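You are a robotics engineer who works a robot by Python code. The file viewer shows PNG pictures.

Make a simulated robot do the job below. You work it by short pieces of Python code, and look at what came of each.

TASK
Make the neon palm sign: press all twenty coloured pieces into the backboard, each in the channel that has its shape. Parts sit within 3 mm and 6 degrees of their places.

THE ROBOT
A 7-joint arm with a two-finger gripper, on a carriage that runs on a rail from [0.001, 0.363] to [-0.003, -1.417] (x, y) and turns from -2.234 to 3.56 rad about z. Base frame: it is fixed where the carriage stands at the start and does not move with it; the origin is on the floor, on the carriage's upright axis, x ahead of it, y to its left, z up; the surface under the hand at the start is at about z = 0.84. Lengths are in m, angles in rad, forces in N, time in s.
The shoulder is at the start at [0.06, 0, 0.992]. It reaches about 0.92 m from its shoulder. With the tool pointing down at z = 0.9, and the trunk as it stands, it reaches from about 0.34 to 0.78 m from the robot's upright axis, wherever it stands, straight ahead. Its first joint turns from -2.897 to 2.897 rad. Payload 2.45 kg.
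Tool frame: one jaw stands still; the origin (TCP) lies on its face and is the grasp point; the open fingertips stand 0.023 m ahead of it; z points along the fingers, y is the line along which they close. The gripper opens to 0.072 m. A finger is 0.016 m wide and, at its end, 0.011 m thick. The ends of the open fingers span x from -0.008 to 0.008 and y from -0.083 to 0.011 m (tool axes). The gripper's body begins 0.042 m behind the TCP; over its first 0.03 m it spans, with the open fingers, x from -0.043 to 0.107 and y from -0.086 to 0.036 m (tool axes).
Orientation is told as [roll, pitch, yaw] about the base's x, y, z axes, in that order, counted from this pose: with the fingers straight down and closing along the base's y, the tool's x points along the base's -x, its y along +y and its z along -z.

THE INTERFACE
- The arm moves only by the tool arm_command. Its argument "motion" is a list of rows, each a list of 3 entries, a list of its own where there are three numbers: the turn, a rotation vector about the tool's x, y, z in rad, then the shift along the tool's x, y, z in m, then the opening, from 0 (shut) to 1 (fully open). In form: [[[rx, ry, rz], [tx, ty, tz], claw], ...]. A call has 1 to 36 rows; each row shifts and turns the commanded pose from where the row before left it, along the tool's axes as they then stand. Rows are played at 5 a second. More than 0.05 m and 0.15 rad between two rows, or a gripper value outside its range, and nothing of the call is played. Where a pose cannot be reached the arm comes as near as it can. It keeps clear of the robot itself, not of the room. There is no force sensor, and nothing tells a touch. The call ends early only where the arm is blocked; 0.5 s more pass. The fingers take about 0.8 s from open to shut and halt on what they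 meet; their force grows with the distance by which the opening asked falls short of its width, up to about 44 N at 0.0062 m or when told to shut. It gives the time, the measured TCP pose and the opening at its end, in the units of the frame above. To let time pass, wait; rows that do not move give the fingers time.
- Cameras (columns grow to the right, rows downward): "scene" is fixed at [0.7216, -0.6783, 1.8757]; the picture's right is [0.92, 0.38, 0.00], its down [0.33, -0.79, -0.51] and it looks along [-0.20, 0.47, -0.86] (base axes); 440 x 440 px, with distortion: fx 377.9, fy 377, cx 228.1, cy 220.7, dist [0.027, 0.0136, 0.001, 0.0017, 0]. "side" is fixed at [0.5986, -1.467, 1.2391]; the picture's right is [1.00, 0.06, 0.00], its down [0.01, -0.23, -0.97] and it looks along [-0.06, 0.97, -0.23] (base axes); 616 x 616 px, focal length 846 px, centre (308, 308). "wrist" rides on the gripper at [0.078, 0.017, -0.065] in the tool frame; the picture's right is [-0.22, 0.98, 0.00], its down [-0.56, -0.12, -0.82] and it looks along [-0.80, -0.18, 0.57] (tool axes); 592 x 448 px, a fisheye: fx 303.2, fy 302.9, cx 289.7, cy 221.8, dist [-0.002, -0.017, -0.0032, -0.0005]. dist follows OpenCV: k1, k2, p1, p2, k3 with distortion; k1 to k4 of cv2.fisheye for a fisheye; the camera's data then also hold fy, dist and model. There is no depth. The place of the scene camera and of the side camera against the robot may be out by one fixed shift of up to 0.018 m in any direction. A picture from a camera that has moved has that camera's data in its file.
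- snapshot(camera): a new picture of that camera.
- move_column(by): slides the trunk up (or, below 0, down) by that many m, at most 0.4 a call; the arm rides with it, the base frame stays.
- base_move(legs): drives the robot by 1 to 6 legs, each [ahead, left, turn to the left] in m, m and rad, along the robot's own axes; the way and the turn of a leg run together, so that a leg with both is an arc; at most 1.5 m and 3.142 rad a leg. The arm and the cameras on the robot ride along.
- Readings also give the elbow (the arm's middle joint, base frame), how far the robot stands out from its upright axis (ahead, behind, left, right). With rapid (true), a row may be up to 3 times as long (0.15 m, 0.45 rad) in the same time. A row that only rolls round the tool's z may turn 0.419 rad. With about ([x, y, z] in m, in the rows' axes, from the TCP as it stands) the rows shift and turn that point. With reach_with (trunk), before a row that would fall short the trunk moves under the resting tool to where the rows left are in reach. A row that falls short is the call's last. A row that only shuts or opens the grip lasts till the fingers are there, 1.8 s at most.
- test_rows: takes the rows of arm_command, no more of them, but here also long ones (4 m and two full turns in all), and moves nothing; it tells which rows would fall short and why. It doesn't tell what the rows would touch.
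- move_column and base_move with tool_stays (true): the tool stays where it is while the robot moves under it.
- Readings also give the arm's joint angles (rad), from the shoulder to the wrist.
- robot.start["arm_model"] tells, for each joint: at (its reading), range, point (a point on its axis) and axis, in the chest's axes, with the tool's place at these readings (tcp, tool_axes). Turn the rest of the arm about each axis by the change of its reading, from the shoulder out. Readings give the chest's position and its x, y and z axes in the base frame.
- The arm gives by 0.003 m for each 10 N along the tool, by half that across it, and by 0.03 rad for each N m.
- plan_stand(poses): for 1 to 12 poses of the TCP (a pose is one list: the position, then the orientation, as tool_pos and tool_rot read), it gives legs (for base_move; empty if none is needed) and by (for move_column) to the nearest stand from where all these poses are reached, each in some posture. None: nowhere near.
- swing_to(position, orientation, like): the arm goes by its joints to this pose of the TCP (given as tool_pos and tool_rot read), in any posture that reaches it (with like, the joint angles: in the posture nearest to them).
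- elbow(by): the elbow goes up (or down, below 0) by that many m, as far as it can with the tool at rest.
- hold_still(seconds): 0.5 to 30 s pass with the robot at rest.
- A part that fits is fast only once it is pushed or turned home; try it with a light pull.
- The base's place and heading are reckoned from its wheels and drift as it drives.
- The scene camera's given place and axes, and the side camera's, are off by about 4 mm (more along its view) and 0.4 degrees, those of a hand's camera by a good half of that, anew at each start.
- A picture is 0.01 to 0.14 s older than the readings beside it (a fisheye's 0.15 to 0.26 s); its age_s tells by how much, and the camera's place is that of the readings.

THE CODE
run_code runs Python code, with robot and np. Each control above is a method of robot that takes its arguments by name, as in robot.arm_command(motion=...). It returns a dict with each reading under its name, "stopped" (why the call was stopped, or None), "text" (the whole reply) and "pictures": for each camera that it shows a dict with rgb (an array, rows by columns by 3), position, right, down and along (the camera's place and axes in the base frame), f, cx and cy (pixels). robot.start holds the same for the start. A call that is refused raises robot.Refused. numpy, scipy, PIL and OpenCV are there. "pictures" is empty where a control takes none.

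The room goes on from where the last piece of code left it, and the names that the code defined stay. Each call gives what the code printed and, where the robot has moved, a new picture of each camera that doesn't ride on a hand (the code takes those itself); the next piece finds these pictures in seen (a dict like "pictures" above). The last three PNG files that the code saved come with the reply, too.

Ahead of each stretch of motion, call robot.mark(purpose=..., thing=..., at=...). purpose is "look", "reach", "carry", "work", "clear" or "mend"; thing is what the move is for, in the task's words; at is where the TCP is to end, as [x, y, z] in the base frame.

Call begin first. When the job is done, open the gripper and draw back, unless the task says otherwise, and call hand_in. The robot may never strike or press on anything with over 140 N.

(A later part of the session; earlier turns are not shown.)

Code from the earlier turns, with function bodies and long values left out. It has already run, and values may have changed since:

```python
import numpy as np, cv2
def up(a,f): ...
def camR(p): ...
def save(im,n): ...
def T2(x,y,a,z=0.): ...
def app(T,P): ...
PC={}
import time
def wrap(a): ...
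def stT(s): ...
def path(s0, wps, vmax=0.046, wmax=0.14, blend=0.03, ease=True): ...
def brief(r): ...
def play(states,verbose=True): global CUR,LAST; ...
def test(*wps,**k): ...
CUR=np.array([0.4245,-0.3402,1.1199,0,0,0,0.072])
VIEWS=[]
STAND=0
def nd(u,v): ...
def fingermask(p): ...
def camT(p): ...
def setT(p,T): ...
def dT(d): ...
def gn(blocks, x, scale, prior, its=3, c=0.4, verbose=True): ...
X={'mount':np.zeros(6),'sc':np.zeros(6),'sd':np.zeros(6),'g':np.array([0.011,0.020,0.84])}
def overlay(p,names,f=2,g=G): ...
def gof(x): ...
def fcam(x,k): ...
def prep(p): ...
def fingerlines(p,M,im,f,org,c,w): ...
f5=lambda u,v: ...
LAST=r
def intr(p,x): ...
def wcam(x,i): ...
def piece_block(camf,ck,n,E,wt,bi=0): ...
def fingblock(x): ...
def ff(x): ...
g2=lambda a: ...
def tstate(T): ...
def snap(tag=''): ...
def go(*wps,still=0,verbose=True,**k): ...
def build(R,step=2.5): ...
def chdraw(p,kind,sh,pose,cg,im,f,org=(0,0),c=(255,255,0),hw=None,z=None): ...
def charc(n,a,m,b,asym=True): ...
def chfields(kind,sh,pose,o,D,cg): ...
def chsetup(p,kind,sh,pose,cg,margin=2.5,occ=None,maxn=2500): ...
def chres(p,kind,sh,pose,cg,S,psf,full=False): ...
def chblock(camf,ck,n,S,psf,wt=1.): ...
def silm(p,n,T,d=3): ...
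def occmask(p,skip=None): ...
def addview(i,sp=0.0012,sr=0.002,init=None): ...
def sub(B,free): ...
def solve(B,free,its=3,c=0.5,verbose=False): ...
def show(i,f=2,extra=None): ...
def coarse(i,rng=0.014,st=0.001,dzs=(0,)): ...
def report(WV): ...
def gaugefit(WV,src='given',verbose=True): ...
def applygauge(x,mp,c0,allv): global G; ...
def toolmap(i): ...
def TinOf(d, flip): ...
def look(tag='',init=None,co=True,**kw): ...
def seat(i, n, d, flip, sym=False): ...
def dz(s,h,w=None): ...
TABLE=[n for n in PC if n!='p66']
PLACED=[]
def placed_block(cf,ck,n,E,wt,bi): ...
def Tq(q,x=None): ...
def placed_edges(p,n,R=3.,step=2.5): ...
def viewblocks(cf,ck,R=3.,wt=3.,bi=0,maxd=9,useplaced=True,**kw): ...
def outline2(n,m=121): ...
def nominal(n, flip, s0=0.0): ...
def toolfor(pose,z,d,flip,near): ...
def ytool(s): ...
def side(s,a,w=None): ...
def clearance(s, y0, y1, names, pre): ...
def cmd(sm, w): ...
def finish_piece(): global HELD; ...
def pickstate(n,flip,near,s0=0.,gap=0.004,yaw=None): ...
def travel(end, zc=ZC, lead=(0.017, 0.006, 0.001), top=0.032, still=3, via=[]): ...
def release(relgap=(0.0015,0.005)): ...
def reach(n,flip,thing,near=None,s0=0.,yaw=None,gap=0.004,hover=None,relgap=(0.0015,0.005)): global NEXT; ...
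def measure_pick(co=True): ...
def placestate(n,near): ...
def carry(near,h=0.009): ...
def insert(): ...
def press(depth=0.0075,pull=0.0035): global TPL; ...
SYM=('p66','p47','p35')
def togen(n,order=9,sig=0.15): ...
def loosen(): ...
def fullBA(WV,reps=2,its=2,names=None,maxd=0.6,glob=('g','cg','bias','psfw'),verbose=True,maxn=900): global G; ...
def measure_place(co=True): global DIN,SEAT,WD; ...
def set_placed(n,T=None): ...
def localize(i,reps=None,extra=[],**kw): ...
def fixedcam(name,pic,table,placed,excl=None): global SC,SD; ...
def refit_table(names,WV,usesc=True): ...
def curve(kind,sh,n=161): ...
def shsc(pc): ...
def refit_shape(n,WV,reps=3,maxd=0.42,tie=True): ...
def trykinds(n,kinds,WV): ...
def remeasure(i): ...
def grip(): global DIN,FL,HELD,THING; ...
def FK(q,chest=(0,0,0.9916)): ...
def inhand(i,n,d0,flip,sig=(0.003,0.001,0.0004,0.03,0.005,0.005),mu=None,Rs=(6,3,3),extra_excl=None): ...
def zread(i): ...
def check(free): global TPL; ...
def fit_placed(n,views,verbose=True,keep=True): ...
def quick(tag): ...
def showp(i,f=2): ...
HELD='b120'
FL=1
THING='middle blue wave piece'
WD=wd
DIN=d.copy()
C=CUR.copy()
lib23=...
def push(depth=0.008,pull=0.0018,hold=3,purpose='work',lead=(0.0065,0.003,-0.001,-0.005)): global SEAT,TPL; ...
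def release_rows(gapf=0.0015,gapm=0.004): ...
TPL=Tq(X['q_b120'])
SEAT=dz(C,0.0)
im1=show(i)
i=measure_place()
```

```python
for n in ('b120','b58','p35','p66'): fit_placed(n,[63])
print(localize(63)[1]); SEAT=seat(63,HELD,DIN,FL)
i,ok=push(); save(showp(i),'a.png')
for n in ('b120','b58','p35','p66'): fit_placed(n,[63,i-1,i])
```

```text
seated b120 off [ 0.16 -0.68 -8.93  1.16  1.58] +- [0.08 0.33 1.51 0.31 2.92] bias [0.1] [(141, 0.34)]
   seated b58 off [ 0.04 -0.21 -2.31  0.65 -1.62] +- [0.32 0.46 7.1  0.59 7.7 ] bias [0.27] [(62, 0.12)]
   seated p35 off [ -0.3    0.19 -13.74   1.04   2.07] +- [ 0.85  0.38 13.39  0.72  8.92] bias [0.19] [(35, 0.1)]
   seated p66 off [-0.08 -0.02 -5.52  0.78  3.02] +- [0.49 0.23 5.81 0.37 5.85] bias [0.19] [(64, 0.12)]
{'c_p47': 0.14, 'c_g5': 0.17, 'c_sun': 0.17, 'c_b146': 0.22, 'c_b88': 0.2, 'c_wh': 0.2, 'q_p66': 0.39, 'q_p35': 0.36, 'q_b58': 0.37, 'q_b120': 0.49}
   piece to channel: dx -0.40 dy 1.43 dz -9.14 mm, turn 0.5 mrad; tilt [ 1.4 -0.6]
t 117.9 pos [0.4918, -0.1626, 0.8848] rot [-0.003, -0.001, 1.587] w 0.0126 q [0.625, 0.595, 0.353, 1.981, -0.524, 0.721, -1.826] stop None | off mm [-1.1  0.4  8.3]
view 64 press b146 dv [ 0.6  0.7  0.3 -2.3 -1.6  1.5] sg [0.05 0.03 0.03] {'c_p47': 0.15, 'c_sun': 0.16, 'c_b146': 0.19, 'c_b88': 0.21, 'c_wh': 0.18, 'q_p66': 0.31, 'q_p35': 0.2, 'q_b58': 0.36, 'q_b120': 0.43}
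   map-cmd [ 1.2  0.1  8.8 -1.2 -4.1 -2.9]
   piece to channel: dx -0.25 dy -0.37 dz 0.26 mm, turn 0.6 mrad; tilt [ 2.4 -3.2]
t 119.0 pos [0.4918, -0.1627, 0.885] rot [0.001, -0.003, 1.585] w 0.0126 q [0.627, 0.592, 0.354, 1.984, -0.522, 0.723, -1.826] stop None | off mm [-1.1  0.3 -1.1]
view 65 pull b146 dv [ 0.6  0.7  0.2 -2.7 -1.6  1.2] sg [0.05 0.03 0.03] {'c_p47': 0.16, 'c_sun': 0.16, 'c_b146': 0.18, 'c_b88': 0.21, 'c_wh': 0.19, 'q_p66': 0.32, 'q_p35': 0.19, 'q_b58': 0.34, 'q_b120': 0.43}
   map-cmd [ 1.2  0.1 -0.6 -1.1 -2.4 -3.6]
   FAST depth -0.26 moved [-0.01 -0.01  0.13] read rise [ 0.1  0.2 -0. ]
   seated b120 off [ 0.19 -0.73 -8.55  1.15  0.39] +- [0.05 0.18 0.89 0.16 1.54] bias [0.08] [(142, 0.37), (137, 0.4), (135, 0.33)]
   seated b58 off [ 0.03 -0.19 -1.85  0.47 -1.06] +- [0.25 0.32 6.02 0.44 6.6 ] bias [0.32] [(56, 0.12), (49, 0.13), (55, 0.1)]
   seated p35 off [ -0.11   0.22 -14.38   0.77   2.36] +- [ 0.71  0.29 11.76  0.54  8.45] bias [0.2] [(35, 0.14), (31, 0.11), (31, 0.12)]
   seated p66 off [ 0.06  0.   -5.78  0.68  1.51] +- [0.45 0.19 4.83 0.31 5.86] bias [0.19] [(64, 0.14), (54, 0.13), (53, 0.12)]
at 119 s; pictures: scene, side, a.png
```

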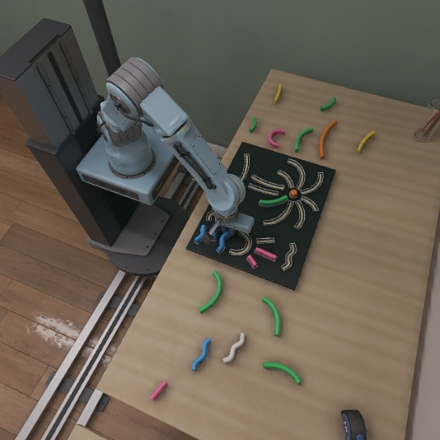

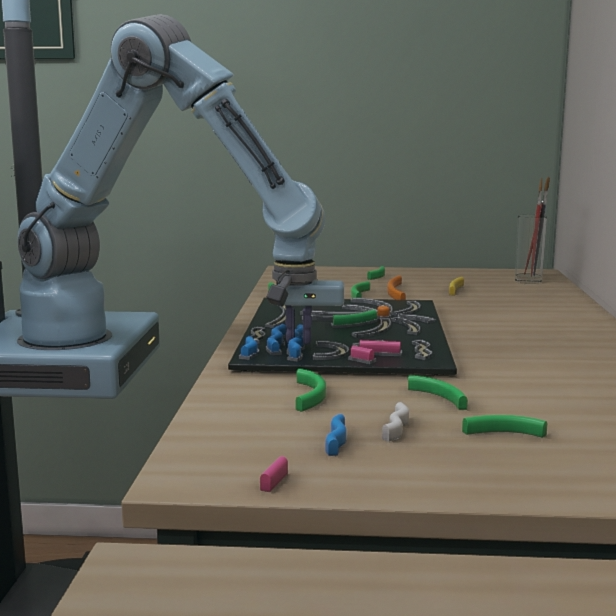

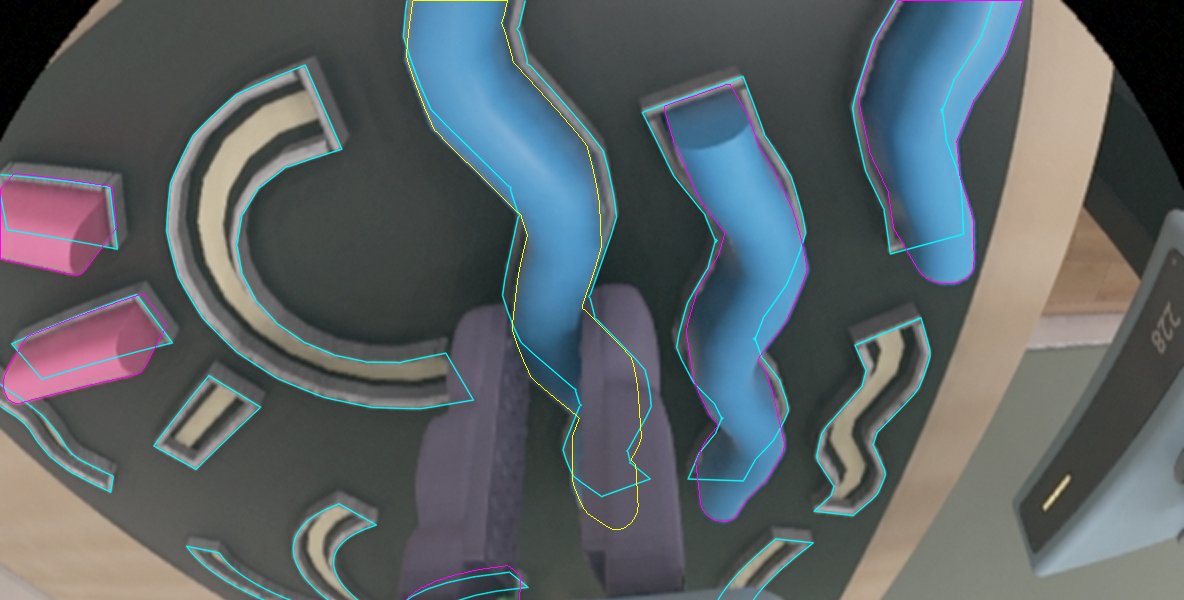

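```python
out=[]
for a_,b_ in ((52,57),(57,58),(58,60),(52,60)):
    out.append(up(nd(VIEWS[b_]['rgb'],VIEWS[a_]['rgb'])[0:260,190:350],3))
save(np.hstack(out),'a.png')
for j in (36,51,52,57,59,60,63,64):
    v=dict(VIEWS[j]); v['placed']=list(set(v['placed']+['b120'])); v['held']=None if v['held']=='b120' else v['held']
    p=wcam(X,j); p.update(placed=v['placed'],held=v['held']); print(j,end=''); fit_placed('b120',[p],keep=False)
```

```text
36   seated b120 off [ 0.33 -0.58  1.93  0.69  1.13] +- [0.34 0.6  4.38 0.46 5.94] bias [0.2] [(35, 0.52)]
51   seated b120 off [ 0.44 -0.37  2.4   0.52  2.49] +- [0.09 0.27 2.69 0.28 5.25] bias [0.23] [(126, 0.3)]
52   seated b120 off [-0.01 -0.37  1.22  0.92  0.55] +- [0.14 0.31 4.63 0.4  7.75] bias [0.18] [(92, 0.33)]
57   seated b120 off [-0.02 -0.32  2.04  0.9   0.61] +- [0.13 0.3  4.17 0.43 7.44] bias [0.17] [(94, 0.33)]
59   seated b120 off [-0.07  0.03 -6.85  0.85 -0.23] +- [0.14 0.33 4.3  0.43 7.56] bias [0.18] [(95, 0.28)]
60   seated b120 off [ 0.01 -0.15 -6.73  0.9  -1.51] +- [0.12 0.3  4.19 0.39 7.6 ] bias [0.22] [(99, 0.42)]
63   seated b120 off [ 0.15 -0.68 -8.67  1.08  0.96] +- [0.07 0.2  1.44 0.21 2.62] bias [0.13] [(146, 0.35)]
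64   seated b120 off [ 0.17 -0.61 -8.76  1.04 -0.68] +- [0.08 0.3  1.63 0.29 2.93] bias [0.11] [(139, 0.38)]
at 119 s; pictures: a.png
```

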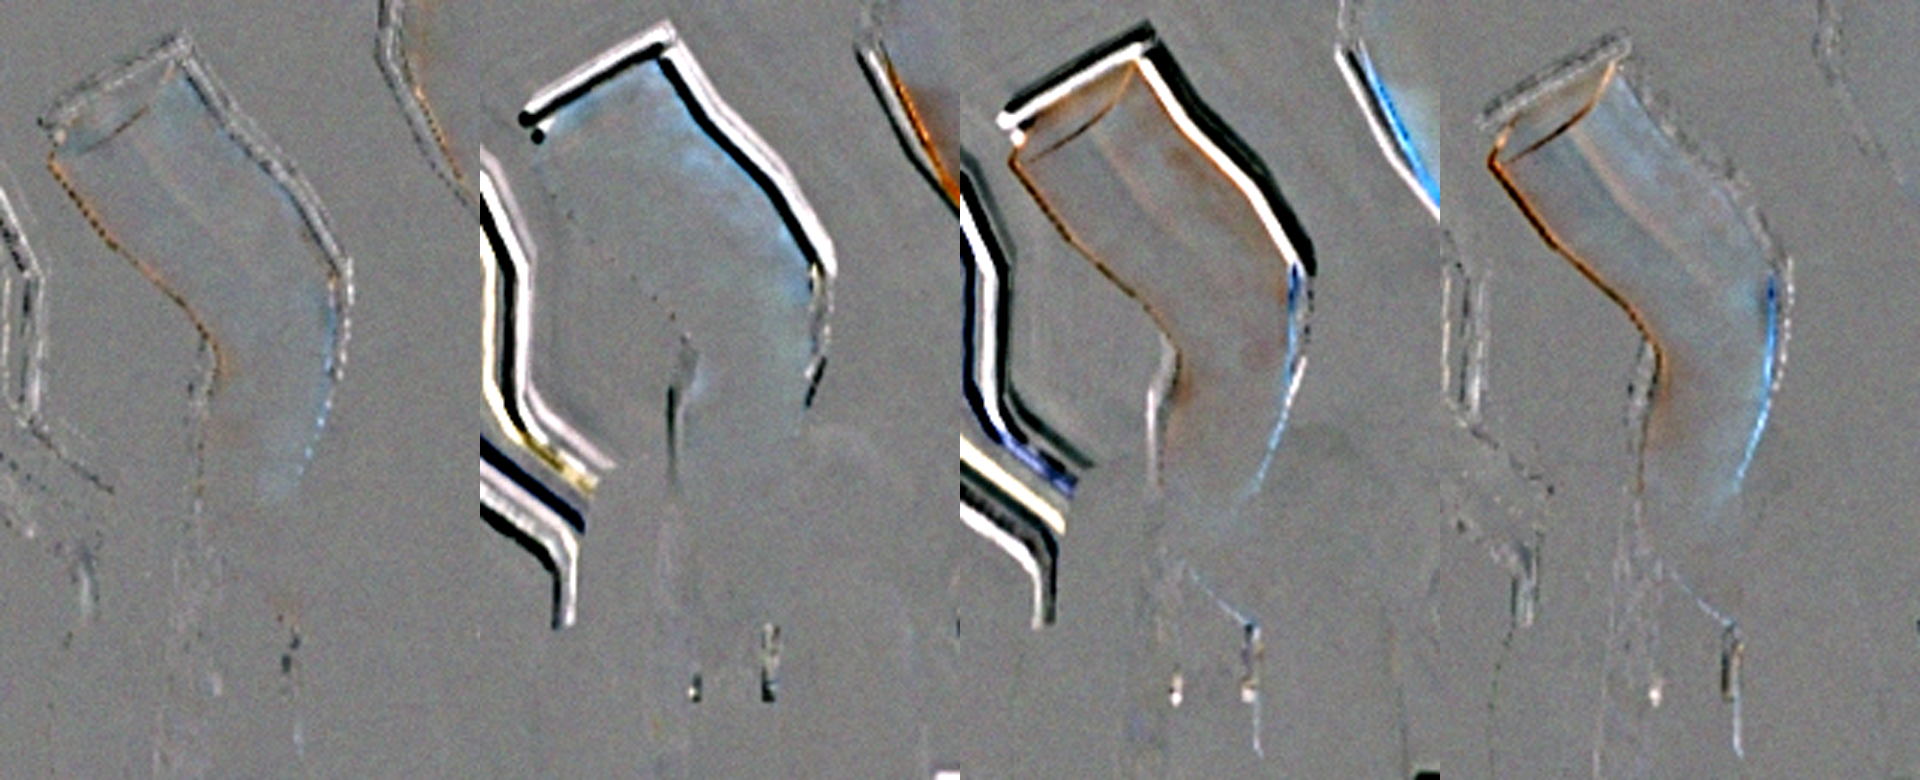

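```python
reach('g1',1,'longest green leaf piece')
i=measure_pick(); save(showp(i),'a.png')
```

```text
g1 pick [ 0.5411 -0.3516  0.8709  1.5866  0.      0.    ] clear [(116.1, 'b88'), (97.2, 'g2')]
t 123.2 pos [0.5353, -0.3541, 0.8695] rot [-0.001, -0.002, 1.587] w 0.0241 q [0.838, 0.853, 0.333, 1.47, -0.599, 1.019, -2.26] stop None | off mm [-1.2 -1.3 -0.4]
view 66 at g1 dv [-1.1  1.8  0.7  0.7  0.2 -1.1] sg [0.06 0.04 0.12] {'p_g1': 0.58, 'p_g2': 0.17, 'q_b58': 0.24}
   map-cmd [ 1.1 -0.7  0.1  1.5 -1.7  1.8]
   in tool: map [ -2.   -8.6  29.1 -68.6  -1.6  -1.9] seen [ -2.1  -8.7  29.1 -70.6  -1.5  -0.8] (246, 0.56, -0.01) wanted [ -0.   -5.2  30.  -70.1   0.    0. ]
   shift [3.5 2.1 0.9 0.5 0.  0. ]
at 123 s; pictures: scene, side, a.png
```

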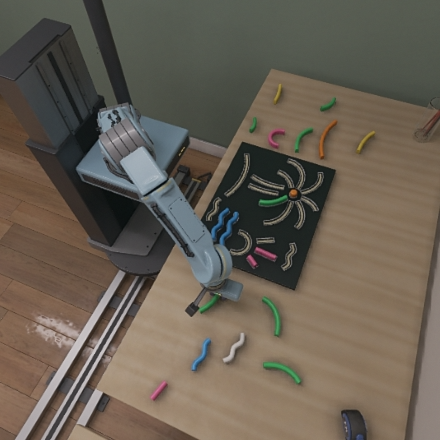

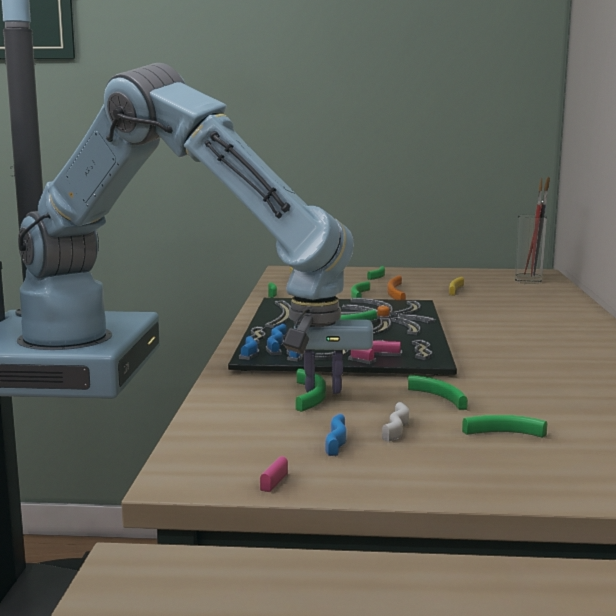

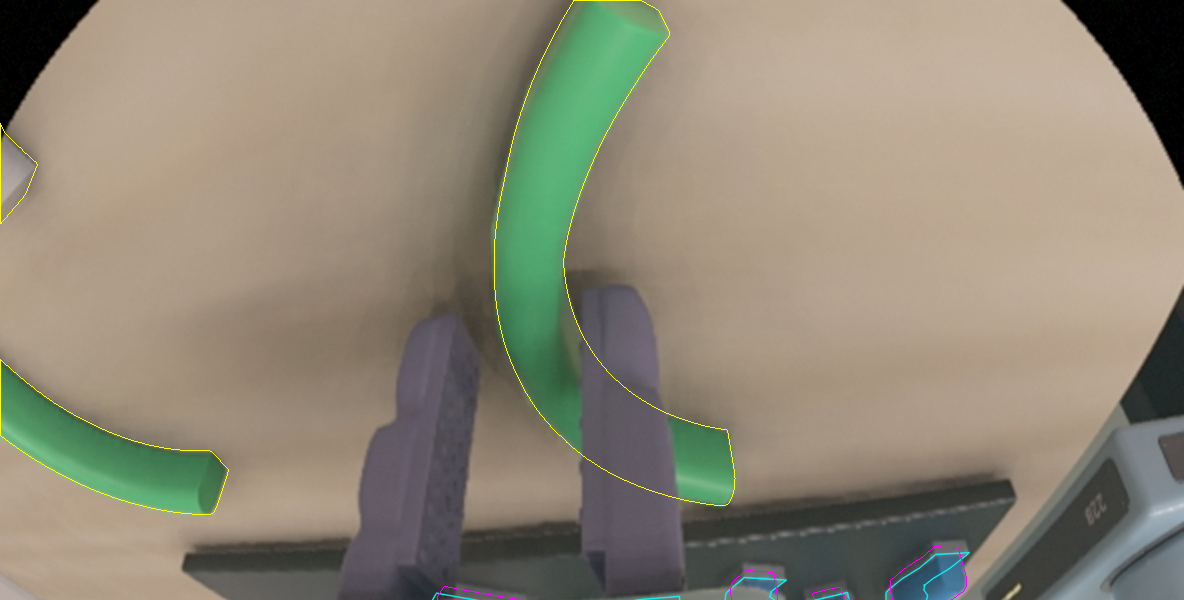

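```python
i=grip(); im1=show(i)
carry(2.08); i=measure_place(); save(np.vstack([im1,showp(i)]),'a.png')
```

```text
t 124.3 pos [0.5388, -0.3515, 0.8715] rot [-0.001, -0.002, 1.587] w 0.0107 q [0.831, 0.855, 0.333, 1.464, -0.599, 1.025, -2.257] stop None | off mm [-0.5 -0.7  0.7]
view 67 gripped g1 dv [ 0.3 -0.   0.8  3.8  0.8 -0.6] sg [0.5  0.06 0.21] {'p_g2': 0.15, 'q_b58': 0.29}
   map-cmd [ 1.4 -0.3  0.3  1.  -0.9  4.4]
   held [ -0.38  -4.81  30.03 -72.02  -1.07  -0.22] +- [0.23 0.08 0.21 1.85 3.39 2.51] (212, 0.56, -0.01) hz 30.22
g1 place [0.6349 0.1422 0.8846 2.0725 0.     0.    ] clear [(70.9, 'dot'), (81.8, 'dot')]
t 128.2 pos [0.6356, 0.1424, 0.8943] rot [0.001, -0.002, 2.067] w 0.0107 q [0.023, 0.836, 0.449, 1.459, -0.702, 1.1, -1.826] stop None | off mm [1.3 1.4 1.7]
view 68 over g1 dv [ 0.2  0.4  1.3 -0.5 -1.4  1.8] sg [0.04 0.06 0.03] {'p_g6': 0.64, 'p_sun': 2.3, 'p_isl': 0.35, 'p_y2': 0.5, 'c_g1': 0.25, 'c_g2': 0.21, 'c_g7': 0.2, 'c_isl': 0.18, 'c_y2': 0.15}
   map-cmd [ 1.7  2.9  1.4 -8.6 -0.5 -4.7]
   held [  0.01  -4.81  29.99 -71.08  -0.86   1.09] (191, 0.66, 0.24) change [ 0.39  0.   -0.04  0.94  0.22  1.31]
   piece to channel: dx -1.21 dy -1.54 dz -9.41 mm, turn 9.3 mrad; tilt [4.1 0.2]
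at 128 s; pictures: scene, side, a.png
```

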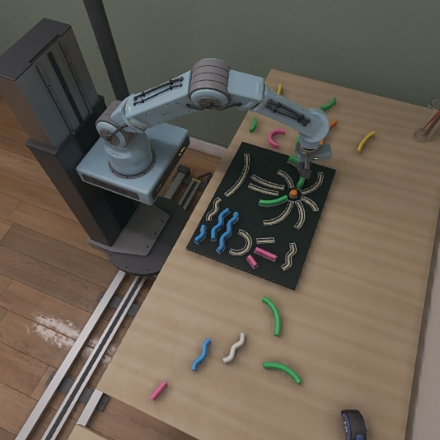

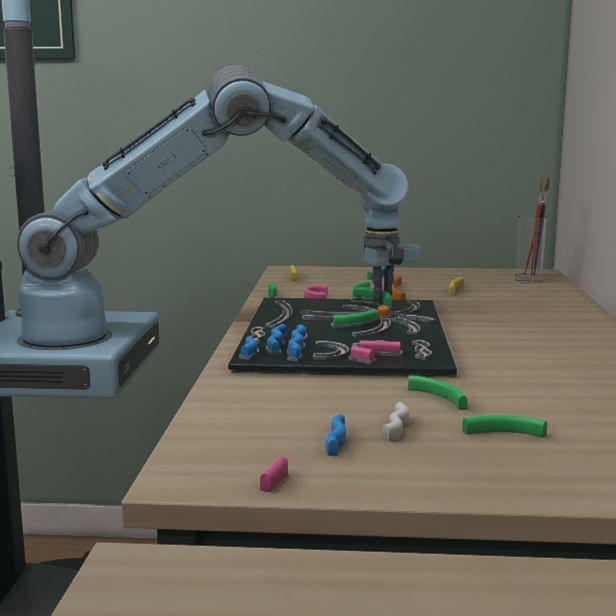

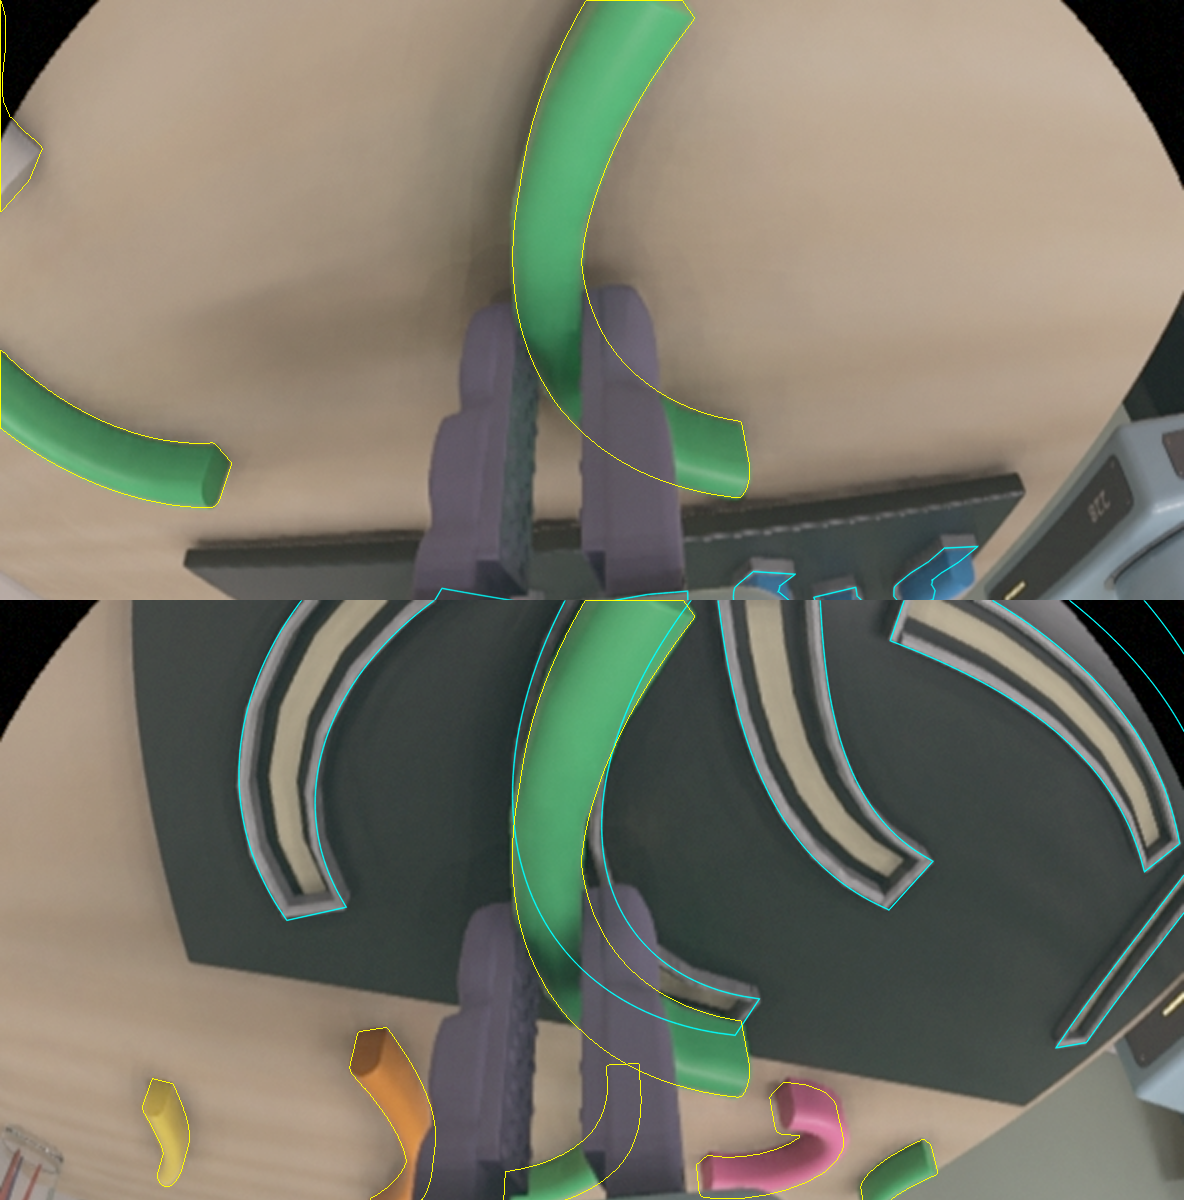

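```python
refit_table(['sun','g6'],[68,23,24,6],usesc=False); print(refit_table(['sun','g6'],[68,25,26,23,24,6],usesc=False)[1],X['p_sun'],X['p_g6'])
before={k:v.copy() for k,v in X.items()}
sg,tags,allr=fullBA([14,15,23,25,68],reps=2,its=3,names=['g1','g2','g7','g6','g3','sun','isl','y2','y1','g5'],glob=(),verbose=False,maxd=0.45)
for n in ['g1','g2','g7','g6','g3','sun','isl','y2','y1','g5']: print(n,((X['c_'+n]-before['c_'+n])*1000).round(1),(X['s_'+n]-before['s_'+n]).round(4))
print([(t,round(float(np.sqrt(np.mean(r**2))),2)) for t,r in zip(tags,allr) if t[0]==68])
d,sg_,q,E=inhand(68,'g1',DIN,FL,sig=(0.001,0.0007,0.0002,0.015,0.003,0.003)); print((d*1000).round(2),q); DIN=d
SEAT=seat(68,HELD,DIN,FL)
```

```text
[((68, 'sun'), 0.42), ((68, 'g6'), 0.36), ((25, 'sun'), 0.11), ((23, 'sun'), 0.75), ((24, 'sun'), 0.54), ((6, 'sun'), 0.65)] [ 0.48364481  0.26874619 -1.56116908] [0.41307407 0.29585227 1.65567269]
g1 [-0.1  0.1 -1.6] [ 0.0007  0.1123 -0.3919  0.4794]
g2 [ 0.7  1.9 23.9] [-0.0038  0.1255  0.9201  0.3868]
g7 [ 0.  -0.  -1.2] [-0.0001  0.0546 -0.3772  0.0872]
g6 [-1.2  0.5  2.4] [ 0.0012 -1.5959 -4.8783 -0.3803]
g3 [-0.2  0.5  7.1] [ 0.0012 -0.2538  0.2167 -0.5243]
sun [0. 0. 0.] [-0.0013  0.6532]
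isl [-0.1 -0.4  3.3] [ 0.0001 -0.019   0.2181  0.0019]
y2 [-0.   0.   0.5] [ 0.0001  0.0589 -0.1347  0.2246]
y1 [-0.  -0.   0.8] [0.0001 0.0014 0.0612 0.0148]
g5 [-0.  -0.1  0.1] [0.0004 0.0634 0.0999 0.2419]
[((68, 'p_g6'), 0.3), ((68, 'p_sun'), 0.14), ((68, 'p_isl'), 0.32), ((68, 'p_y2'), 0.43), ((68, 'c_g1'), 0.26), ((68, 'c_g2'), 0.18), ((68, 'c_g7'), 0.18), ((68, 'c_isl'), 0.17), ((68, 'c_y2'), 0.15)]
[ -0.11  -4.82  30.03 -69.44  -0.59   2.24] (201, 0.65, 0.18)
   piece to channel: dx -1.30 dy -1.50 dz -9.60 mm, turn 9.0 mrad; tilt [ 1.5 -0.6]
at 128 s; pictures: none, as the robot has not moved
```

```python
for k in before:
    if k[:2] in ('c_','s_') and k[2:] in ('g2','g6','g3','sun'): X[k][:]=before[k]
KEY=[0,1,3,6,8,12,14,15,17,19,21,23,25,29,31,63,66,68]
t0=time.time(); sg,tags,allr=fullBA(KEY,reps=2,its=3,names=[n for n in PC if n not in PLACED],glob=(),verbose=False,maxd=0.55,maxn=600); print(time.time()-t0)
for n in PC:
    if n not in PLACED: print(n,((X['c_'+n]-before['c_'+n])*1000).round(1),(sg['c_'+n]*1000).round(2),X['s_'+n].round(4),((X['p_'+n]-before['p_'+n])*1000).round(1))
d,sg_,q,E=inhand(68,'g1',DIN,FL,sig=(0.001,0.0007,0.0002,0.015,0.003,0.003)); print((d*1000).round(2),q); DIN=d
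SEAT=seat(68,HELD,DIN,FL)
i,ok=push(); save(showp(i),'a.png')
```

```text
35.020912647247314
p47 [ 0.   0.  -0.2] [0.05 0.03 1.  ] [0.0479 0.    ] [ 0.  -0.2  0.6]
g1 [-0.1  0.3  3. ] [0.1  0.15 2.18] [ 0.1415 13.4166  5.7666 -1.717 ] [0.  0.1 0.4]
g2 [ 0.1  0.1 -2. ] [0.1  0.19 3.12] [ 0.1153 11.7227  5.579  -2.6274] [-0.1 -0.   1.4]
g3 [-0.  -0.1  1.2] [0.09 0.16 2.82] [ 0.1019 12.0129 -5.0819 -1.3952] [0. 0. 1.]
g5 [-0.  -0.1  0.4] [0.05 0.08 1.14] [ 0.1282 10.1699 -4.6689 -1.4592] [0.1 0.1 2.5]
g6 [ -0.3   0.1 -10.4] [0.36 0.18 7.77] [ 0.0641 15.2533 -3.655  -0.7013] [ 0. -0. 15.]
g7 [ 0.1  0.  -0.8] [0.07 0.06 1.51] [ 0.0786 12.9537  5.2171 -3.2627] [-0.2 -0.2 -1.4]
sun [ 0. -0. -1.] [0.03 0.05 1.47] [ 0.1262 27.7098] [  0.7   0.  -13.8]
isl [ 0.  -0.2 -0.4] [0.07 0.28 1.9 ] [ 0.1922  5.0515  0.143  -0.4622] [0.  0.2 0.5]
y1 [ 0.  -0.   0.9] [0.09 0.06 1.17] [ 0.0968  3.2884 -1.396  -1.6206] [ 0.1 -1.  -3.1]
y2 [0.1 0.  1.5] [0.13 0.06 1.4 ] [ 0.1118  4.631  -1.8652 -1.6765] [ 0.3 -0.   1.9]
b88 [-0.  -0.  -0.8] [0.03 0.06 0.99] [ 0.084   0.0051  0.0561 -1.5612] [ 0.1 -0.1 -0.3]
wh [-0.1  0.  -1.4] [0.08 0.08 1.74] [ 0.0938  0.4218  0.0063  0.6609  0.0391 -0.8824  0.0247  0.2986  0.0462 -0.1012] [ 0.1  0.  -0.3]
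[  0.04  -4.85  29.98 -69.9   -0.72   2.57] (197, 0.65, 0.25)
   piece to channel: dx -1.48 dy -1.14 dz -9.58 mm, turn 13.7 mrad; tilt [ 1.3 -1. ]
t 129.7 pos [0.6336, 0.1408, 0.8843] rot [-0.005, -0.001, 2.082] w 0.0107 q [0.024, 0.848, 0.447, 1.471, -0.707, 1.068, -1.822] stop None | off mm [0.8 1.  9.3]
view 69 press g1 dv [  3.    2.3  -0.6  -0.1 -13.   -6.7] sg [0.07 0.06 0.04] {'p_g6': 0.83, 'p_sun': 1.47, 'p_isl': 0.55, 'p_y2': 1.69, 'c_g1': 0.3, 'c_g2': 0.26, 'c_g7': 0.65, 'c_isl': 0.28, 'c_y2': 0.54}
   map-cmd [ -0.1   0.4  11.3 -10.7 -20.    0.5]
   piece to channel: dx 1.28 dy 2.39 dz -1.92 mm, turn 2.1 mrad; tilt [ -4.4 -19. ]
   NOT DOWN 0.0019167326020332887
at 130 s; pictures: scene, side, a.png
```

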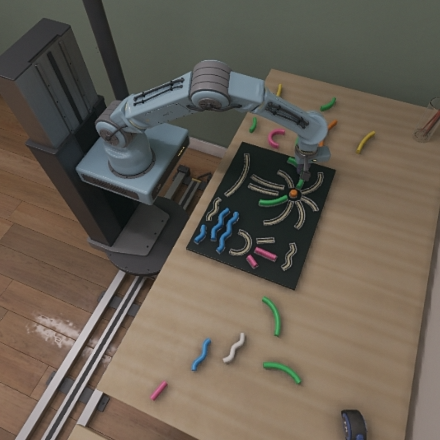

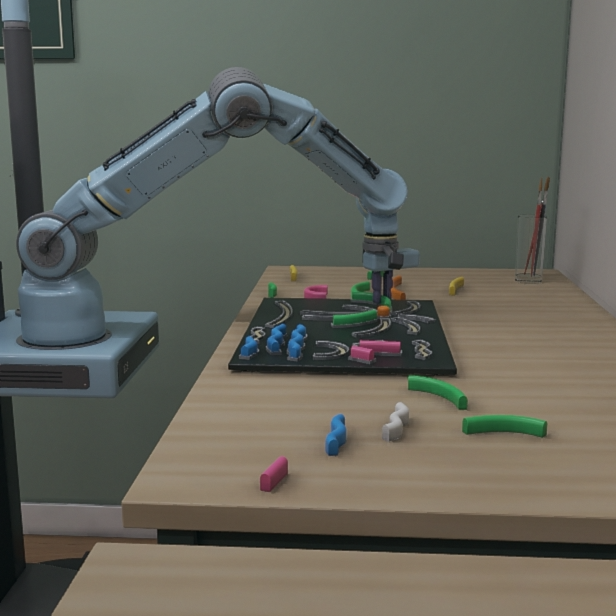

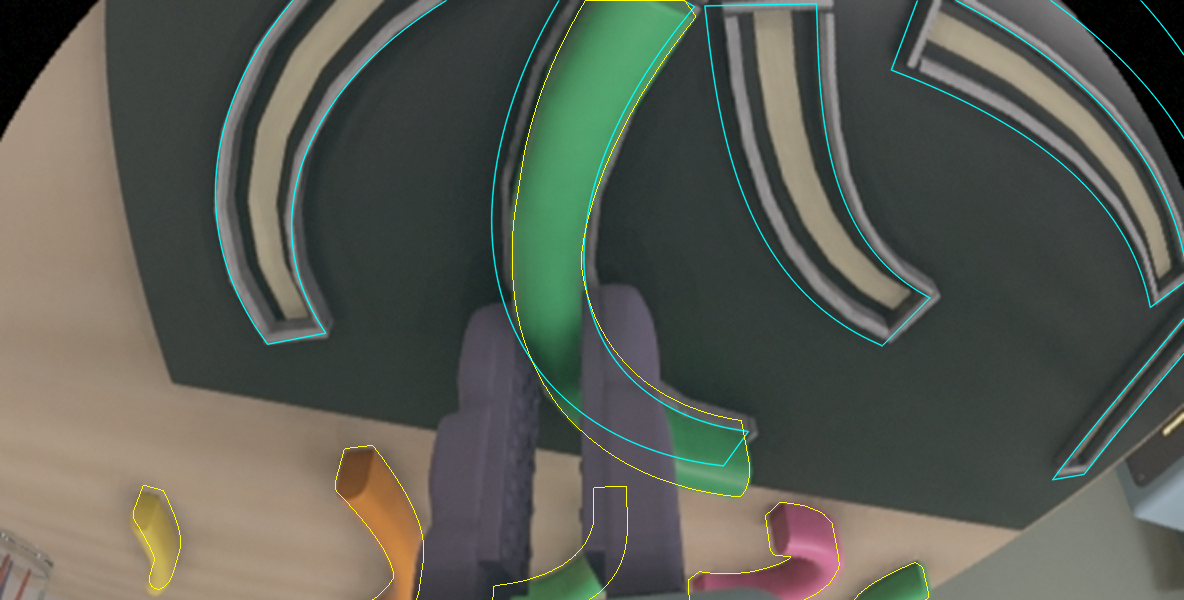

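```python
lib24=r'''
def qscore(q):
    v=[(r/0.2 if t[0]=='c' else r/0.45) for t,r in q.items() if t!='p_wh' and t!='q_wh']
    return np.mean(v) if v else 9.
def robust_localize(i,init=None,co=True,**kw):
    k='v%d'%i; base=np.array([0.001,0.0004,0.0005,-0.001,-0.001,0]) if init is None else init.copy(); best=None
    for t in range(4):
        X[k][:]=base if t<2 else (0 if t==2 else base+np.r_[camR(VIEWS[i])@[0,0,0.001],0,0,0])
        if (t==0 and co) or (t==1 and not co) or t>=2: coarse(i,rng=0.005,st=0.0005)
        sg,q=localize(i,**kw); sc_=qscore(q)-0.03*len(q)
        if best is None or sc_<best[0]: best=(sc_,X[k].copy(),sg,q)
        if qscore(q)<1.2: break
    X[k][:]=best[1]; return best[2],best[3]
def look(tag='',init=None,co=True,**kw):
    p=snap(tag); i=len(VIEWS)-1
    p['table']=list(TABLE); p['placed']=list(PLACED); p['held']=HELD; p['Tin']=TinOf(DIN,FL) if HELD else None
    addview(i,sp=0.0012,sr=0.003); sg,q=robust_localize(i,init,co,**kw)
    print('view',i,tag,'dv',(X['v%d'%i]*1000).round(1),'sg',(sg['v%d'%i][:3]*1000).round(2),'score %.2f'%qscore(q),q)
    print('   map-cmd',((tstate(toolmap(i))-uncmd(CUR)[:6]+np.pi)%(2*np.pi)*1000-np.pi*1000).round(1))
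    return i
def uncmd(s):
    s=np.array(s,float)
    if STAND:
        st=X['st%d'%STAND]; s[:3]=app(T2(*st),s[:3]); s[3]+=st[2]
    return s
def pulltest(i,pull=0.0018):
    global SEAT,TPL
    seat(i,HELD,DIN,FL,sym=HELD in SYM); T0=toolmap(i)@TinOf(DIN,FL); h0=T0[2,3]-X['cg'][0]; z0=zread(i)+CUR[2]
    if h0>0.0016: print('   NOT DOWN',h0); return i,False
    SEAT=S=dz(SEAT,h0)
    play([dz(S,h) for h in [-0.003,0.0003,pull,pull,pull]])
    j=look('pull '+HELD,init=X['v%d'%i],co=False); TPL=toolmap(j)@TinOf(DIN,FL)
    mv=TPL[:3,3]-T0[:3,3]; rr=zread(j)+CUR[2]-z0; ok=mv[2]<0.0006 and rr.mean()<0.0011
    print('   FAST' if ok else '   NOT FAST?','depth %.2f'%(h0*1000),'moved',(mv*1000).round(2),'read rise',(rr*1000).round(1)); return j,ok
def push(depth=0.008,pull=0.0018,hold=3,purpose='work',lead=(0.0065,0.003,-0.001,-0.005)):
    S=SEAT; robot.mark(purpose=purpose,thing=THING,at=S[:3].tolist())
    play([dz(S,h) for h in list(lead)+[-depth]*hold])
    return pulltest(look('press '+HELD,co=True),pull)
'''
open('lib24.py','w').write(lib24); exec(lib24)
sg,q=robust_localize(69); print(q,X['v69']*1000)
if qscore(q)<1.3: i,ok=pulltest(69)
save(showp(len(VIEWS)-1),'a.png')
```

```text
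{'p_g6': 0.28, 'p_sun': 0.31, 'p_isl': 0.29, 'p_y2': 0.4, 'c_g1': 0.3, 'c_g2': 0.19, 'c_g7': 0.21, 'c_isl': 0.19, 'c_y2': 0.15} [-0.86633826  2.19117423  1.8357428   1.48800616 -1.80493999  3.09509116]
   piece to channel: dx -0.21 dy 0.01 dz -0.26 mm, turn -1.5 mrad; tilt [-2.  -4.6]
t 130.8 pos [0.6336, 0.1408, 0.8843] rot [-0.005, -0.001, 2.082] w 0.0107 q [0.026, 0.845, 0.447, 1.478, -0.705, 1.066, -1.82] stop None | off mm [ 0.8  1.  -0.8]
view 70 pull g1 dv [-0.8  2.2  1.9  1.2 -2.   2.3] sg [0.04 0.05 0.02] score 0.90 {'p_g6': 0.31, 'p_sun': 0.33, 'p_isl': 0.28, 'p_y2': 0.4, 'c_g1': 0.3, 'c_g2': 0.19, 'c_g7': 0.21, 'c_isl': 0.19, 'c_y2': 0.15}
   map-cmd [ 1.7  2.9 -0.3 -6.9 -5.3 -1.3]
   FAST depth 0.26 moved [-0.04  0.02 -0.01] read rise [ 0.   0.  -0.3]
at 131 s; pictures: scene, side, a.png
```

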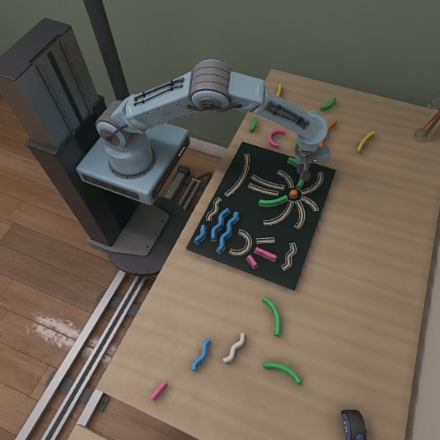

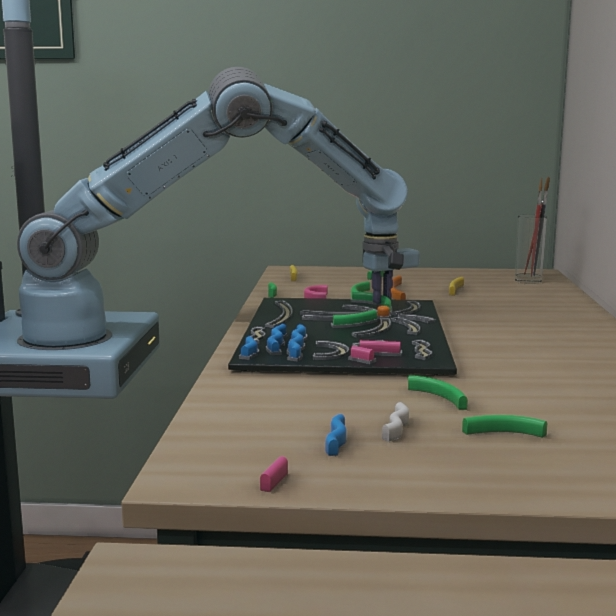

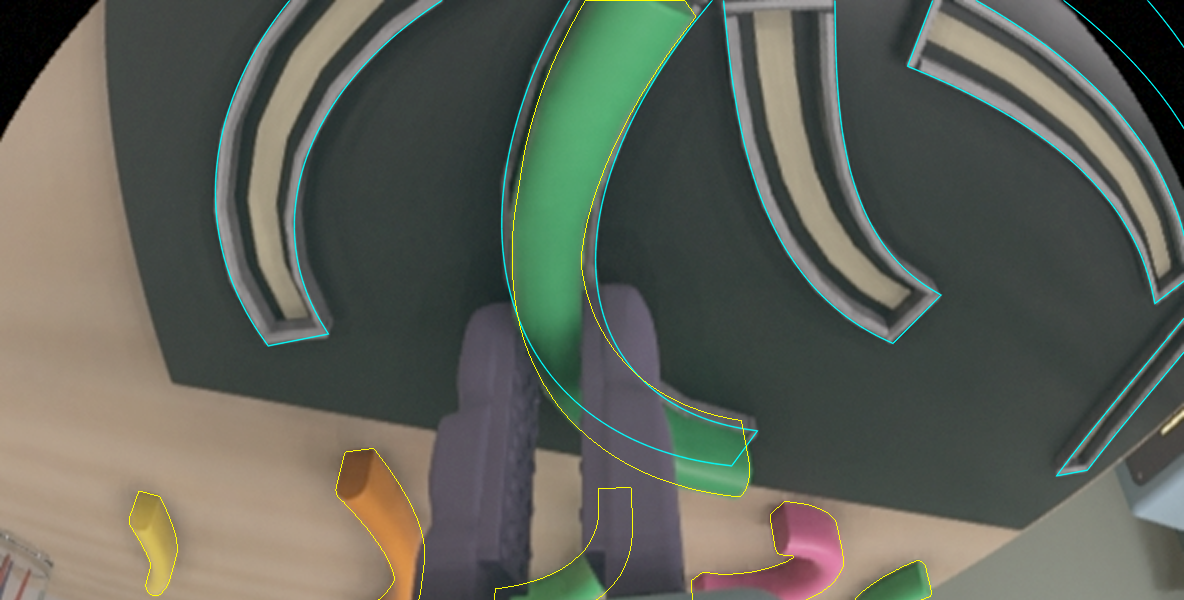

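```python
import inspect
from PIL import Image
for c in ('scene','side','wrist'):
    p=robot.snapshot(camera=c)['pictures'][c]
    Image.fromarray(up(p['rgb'],2)).save('%s.png'%c)
print(brief(LAST)); print(CUR, len(VIEWS))
```

```text
t 130.8 pos [0.6336, 0.1408, 0.8843] rot [-0.005, -0.001, 2.082] w 0.0107 q [0.026, 0.845, 0.447, 1.478, -0.705, 1.066, -1.82] stop None
[0.63280878 0.13979096 0.88510264 2.08618742 0.         0.         0.        ] 71
at 131 s; pictures: scene.png, side.png, wrist.png
```

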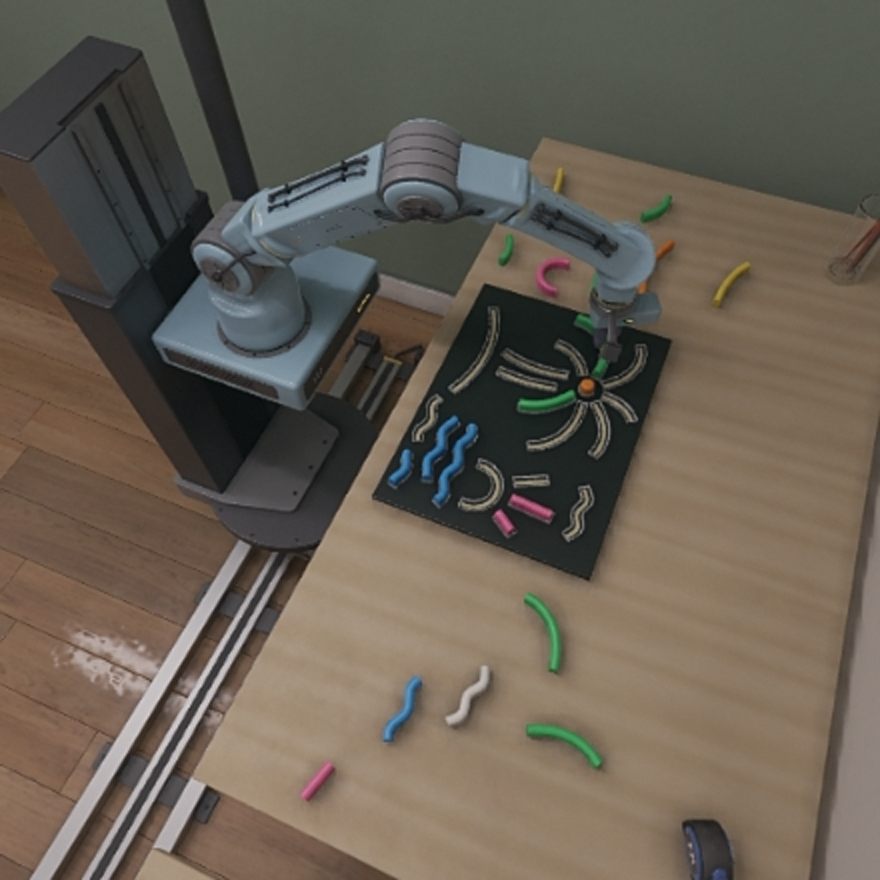

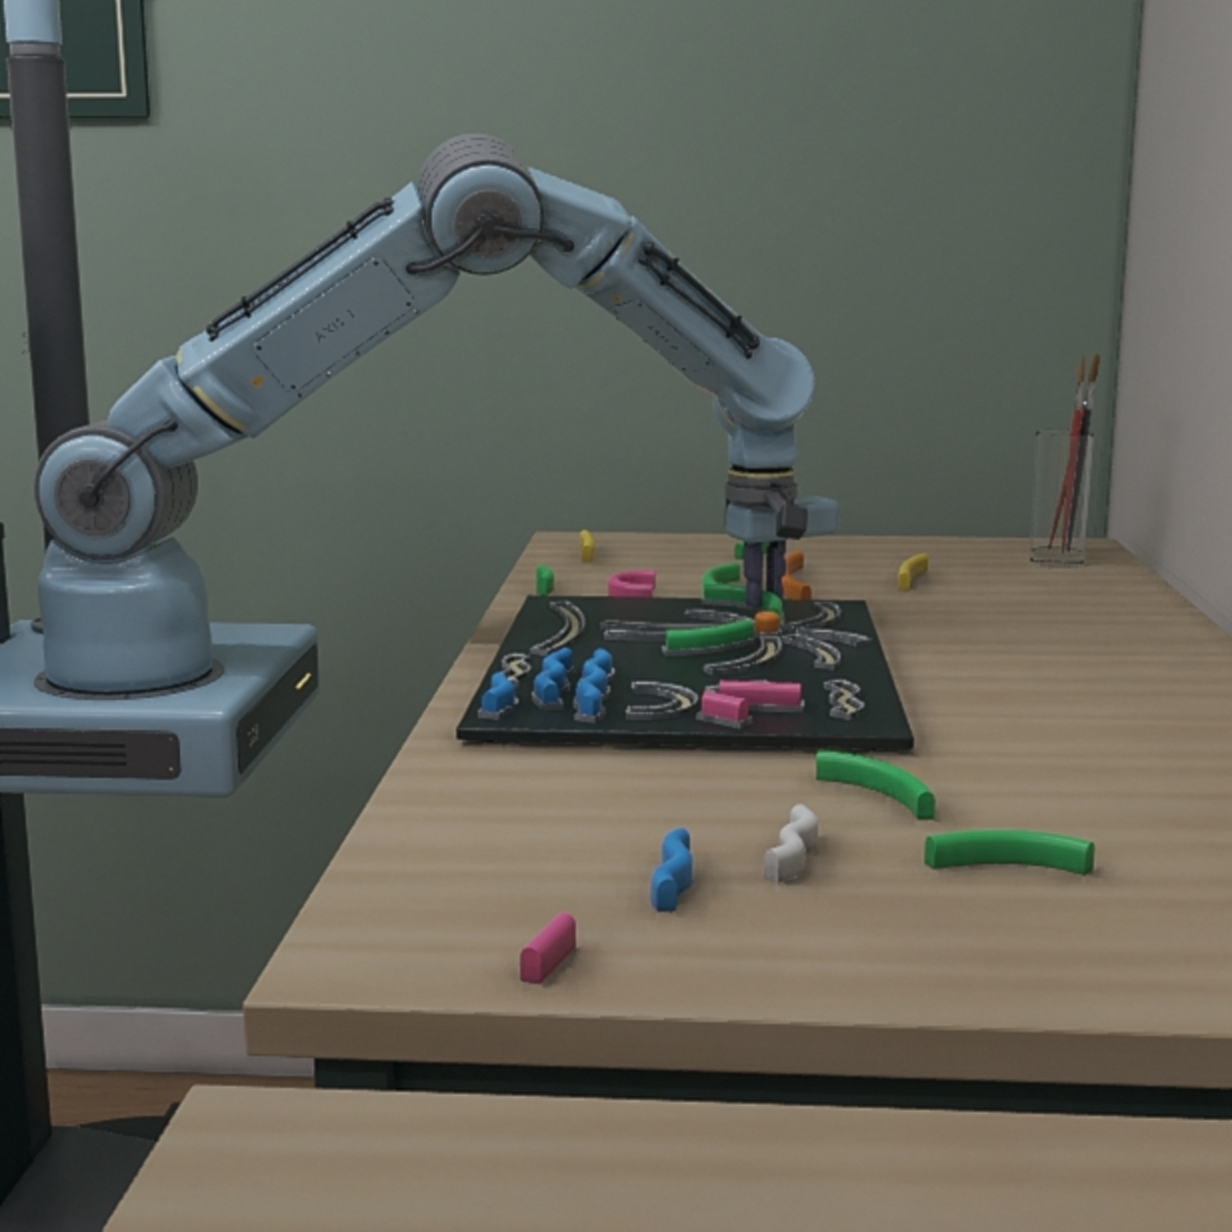

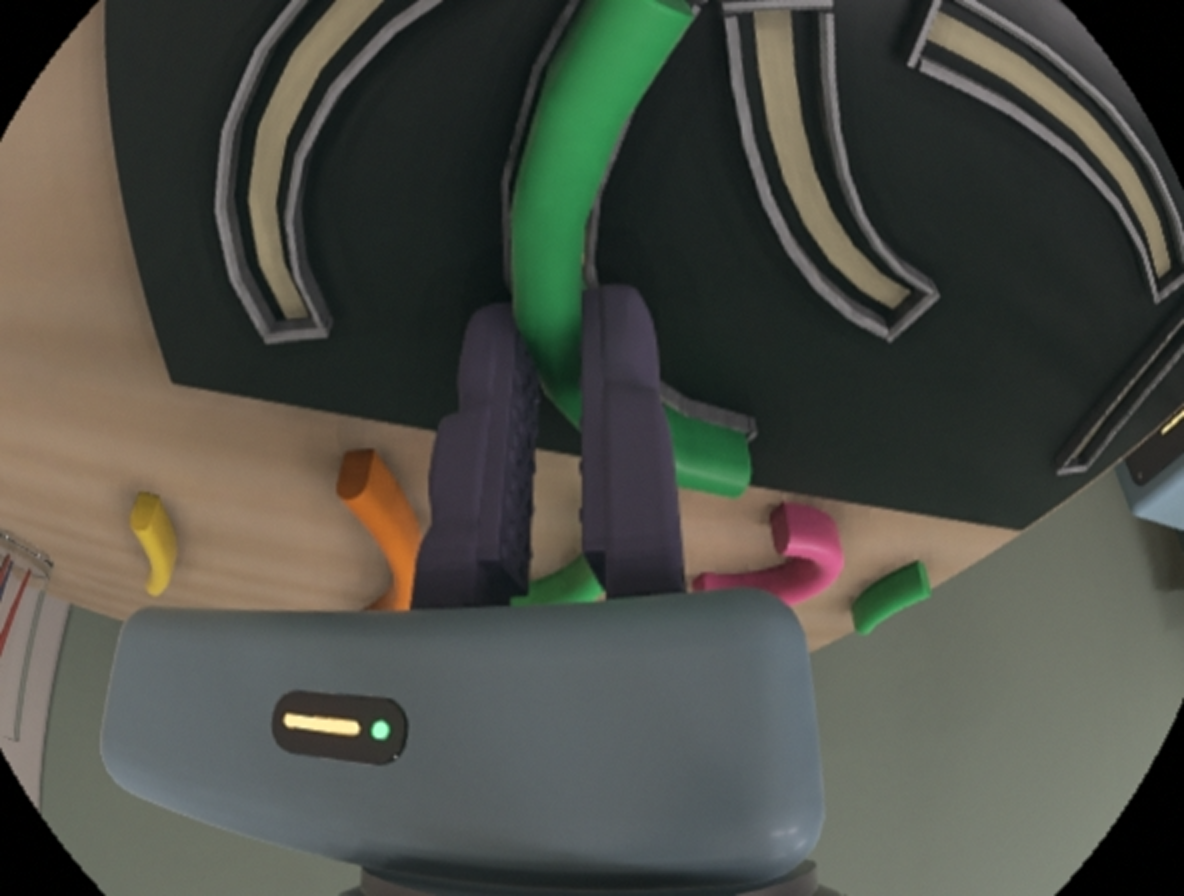

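```python
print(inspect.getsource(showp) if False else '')
i=len(VIEWS)-1
save(showp(i),'a.png')
for n in TABLE: print(n,PC[n]['kind'],X['s_'+n].round(4),X['p_'+n].round(4),X['c_'+n].round(4))
print([(k,VIEWS[k]['tag']) for k in range(55,len(VIEWS))])
print(LAST.keys()); print({k:v for k,v in LAST.items() if k not in('pictures','text')})
```

```text
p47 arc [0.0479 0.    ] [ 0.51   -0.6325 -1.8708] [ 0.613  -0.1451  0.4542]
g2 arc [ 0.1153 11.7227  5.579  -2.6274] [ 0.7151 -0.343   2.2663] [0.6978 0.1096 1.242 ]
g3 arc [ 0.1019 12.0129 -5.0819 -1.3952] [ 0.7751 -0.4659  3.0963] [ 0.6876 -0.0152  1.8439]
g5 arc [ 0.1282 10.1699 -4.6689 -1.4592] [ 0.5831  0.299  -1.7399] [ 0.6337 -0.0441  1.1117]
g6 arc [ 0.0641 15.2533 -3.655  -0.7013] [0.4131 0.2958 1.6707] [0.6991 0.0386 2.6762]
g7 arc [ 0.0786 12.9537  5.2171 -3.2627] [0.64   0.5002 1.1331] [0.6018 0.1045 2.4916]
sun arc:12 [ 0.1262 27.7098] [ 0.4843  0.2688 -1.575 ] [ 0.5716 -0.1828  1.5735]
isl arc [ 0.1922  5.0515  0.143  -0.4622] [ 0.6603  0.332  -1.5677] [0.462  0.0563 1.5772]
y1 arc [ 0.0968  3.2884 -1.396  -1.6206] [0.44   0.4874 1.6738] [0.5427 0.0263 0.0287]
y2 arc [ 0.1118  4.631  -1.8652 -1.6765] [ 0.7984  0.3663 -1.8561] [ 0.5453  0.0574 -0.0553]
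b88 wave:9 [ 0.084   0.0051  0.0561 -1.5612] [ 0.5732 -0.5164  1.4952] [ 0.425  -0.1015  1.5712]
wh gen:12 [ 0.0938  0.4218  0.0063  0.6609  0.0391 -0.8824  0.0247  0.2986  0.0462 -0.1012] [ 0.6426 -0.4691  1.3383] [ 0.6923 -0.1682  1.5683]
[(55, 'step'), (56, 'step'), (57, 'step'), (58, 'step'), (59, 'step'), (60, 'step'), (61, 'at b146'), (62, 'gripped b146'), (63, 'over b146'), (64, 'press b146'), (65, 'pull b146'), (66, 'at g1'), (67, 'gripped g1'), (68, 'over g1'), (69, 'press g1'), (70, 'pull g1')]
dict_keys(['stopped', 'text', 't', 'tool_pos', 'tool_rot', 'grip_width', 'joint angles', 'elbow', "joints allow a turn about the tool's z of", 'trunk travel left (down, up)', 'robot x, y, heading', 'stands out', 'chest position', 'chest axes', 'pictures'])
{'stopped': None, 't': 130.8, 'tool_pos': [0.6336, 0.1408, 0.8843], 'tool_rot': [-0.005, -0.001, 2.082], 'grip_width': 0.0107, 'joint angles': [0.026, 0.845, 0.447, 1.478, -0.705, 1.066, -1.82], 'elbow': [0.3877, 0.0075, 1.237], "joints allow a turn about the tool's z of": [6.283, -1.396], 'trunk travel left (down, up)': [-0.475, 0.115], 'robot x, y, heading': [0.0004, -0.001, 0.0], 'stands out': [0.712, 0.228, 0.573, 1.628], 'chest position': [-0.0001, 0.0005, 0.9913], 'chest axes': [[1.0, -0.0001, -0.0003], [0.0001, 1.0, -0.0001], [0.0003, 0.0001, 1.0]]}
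at 131 s; pictures: a.png
```

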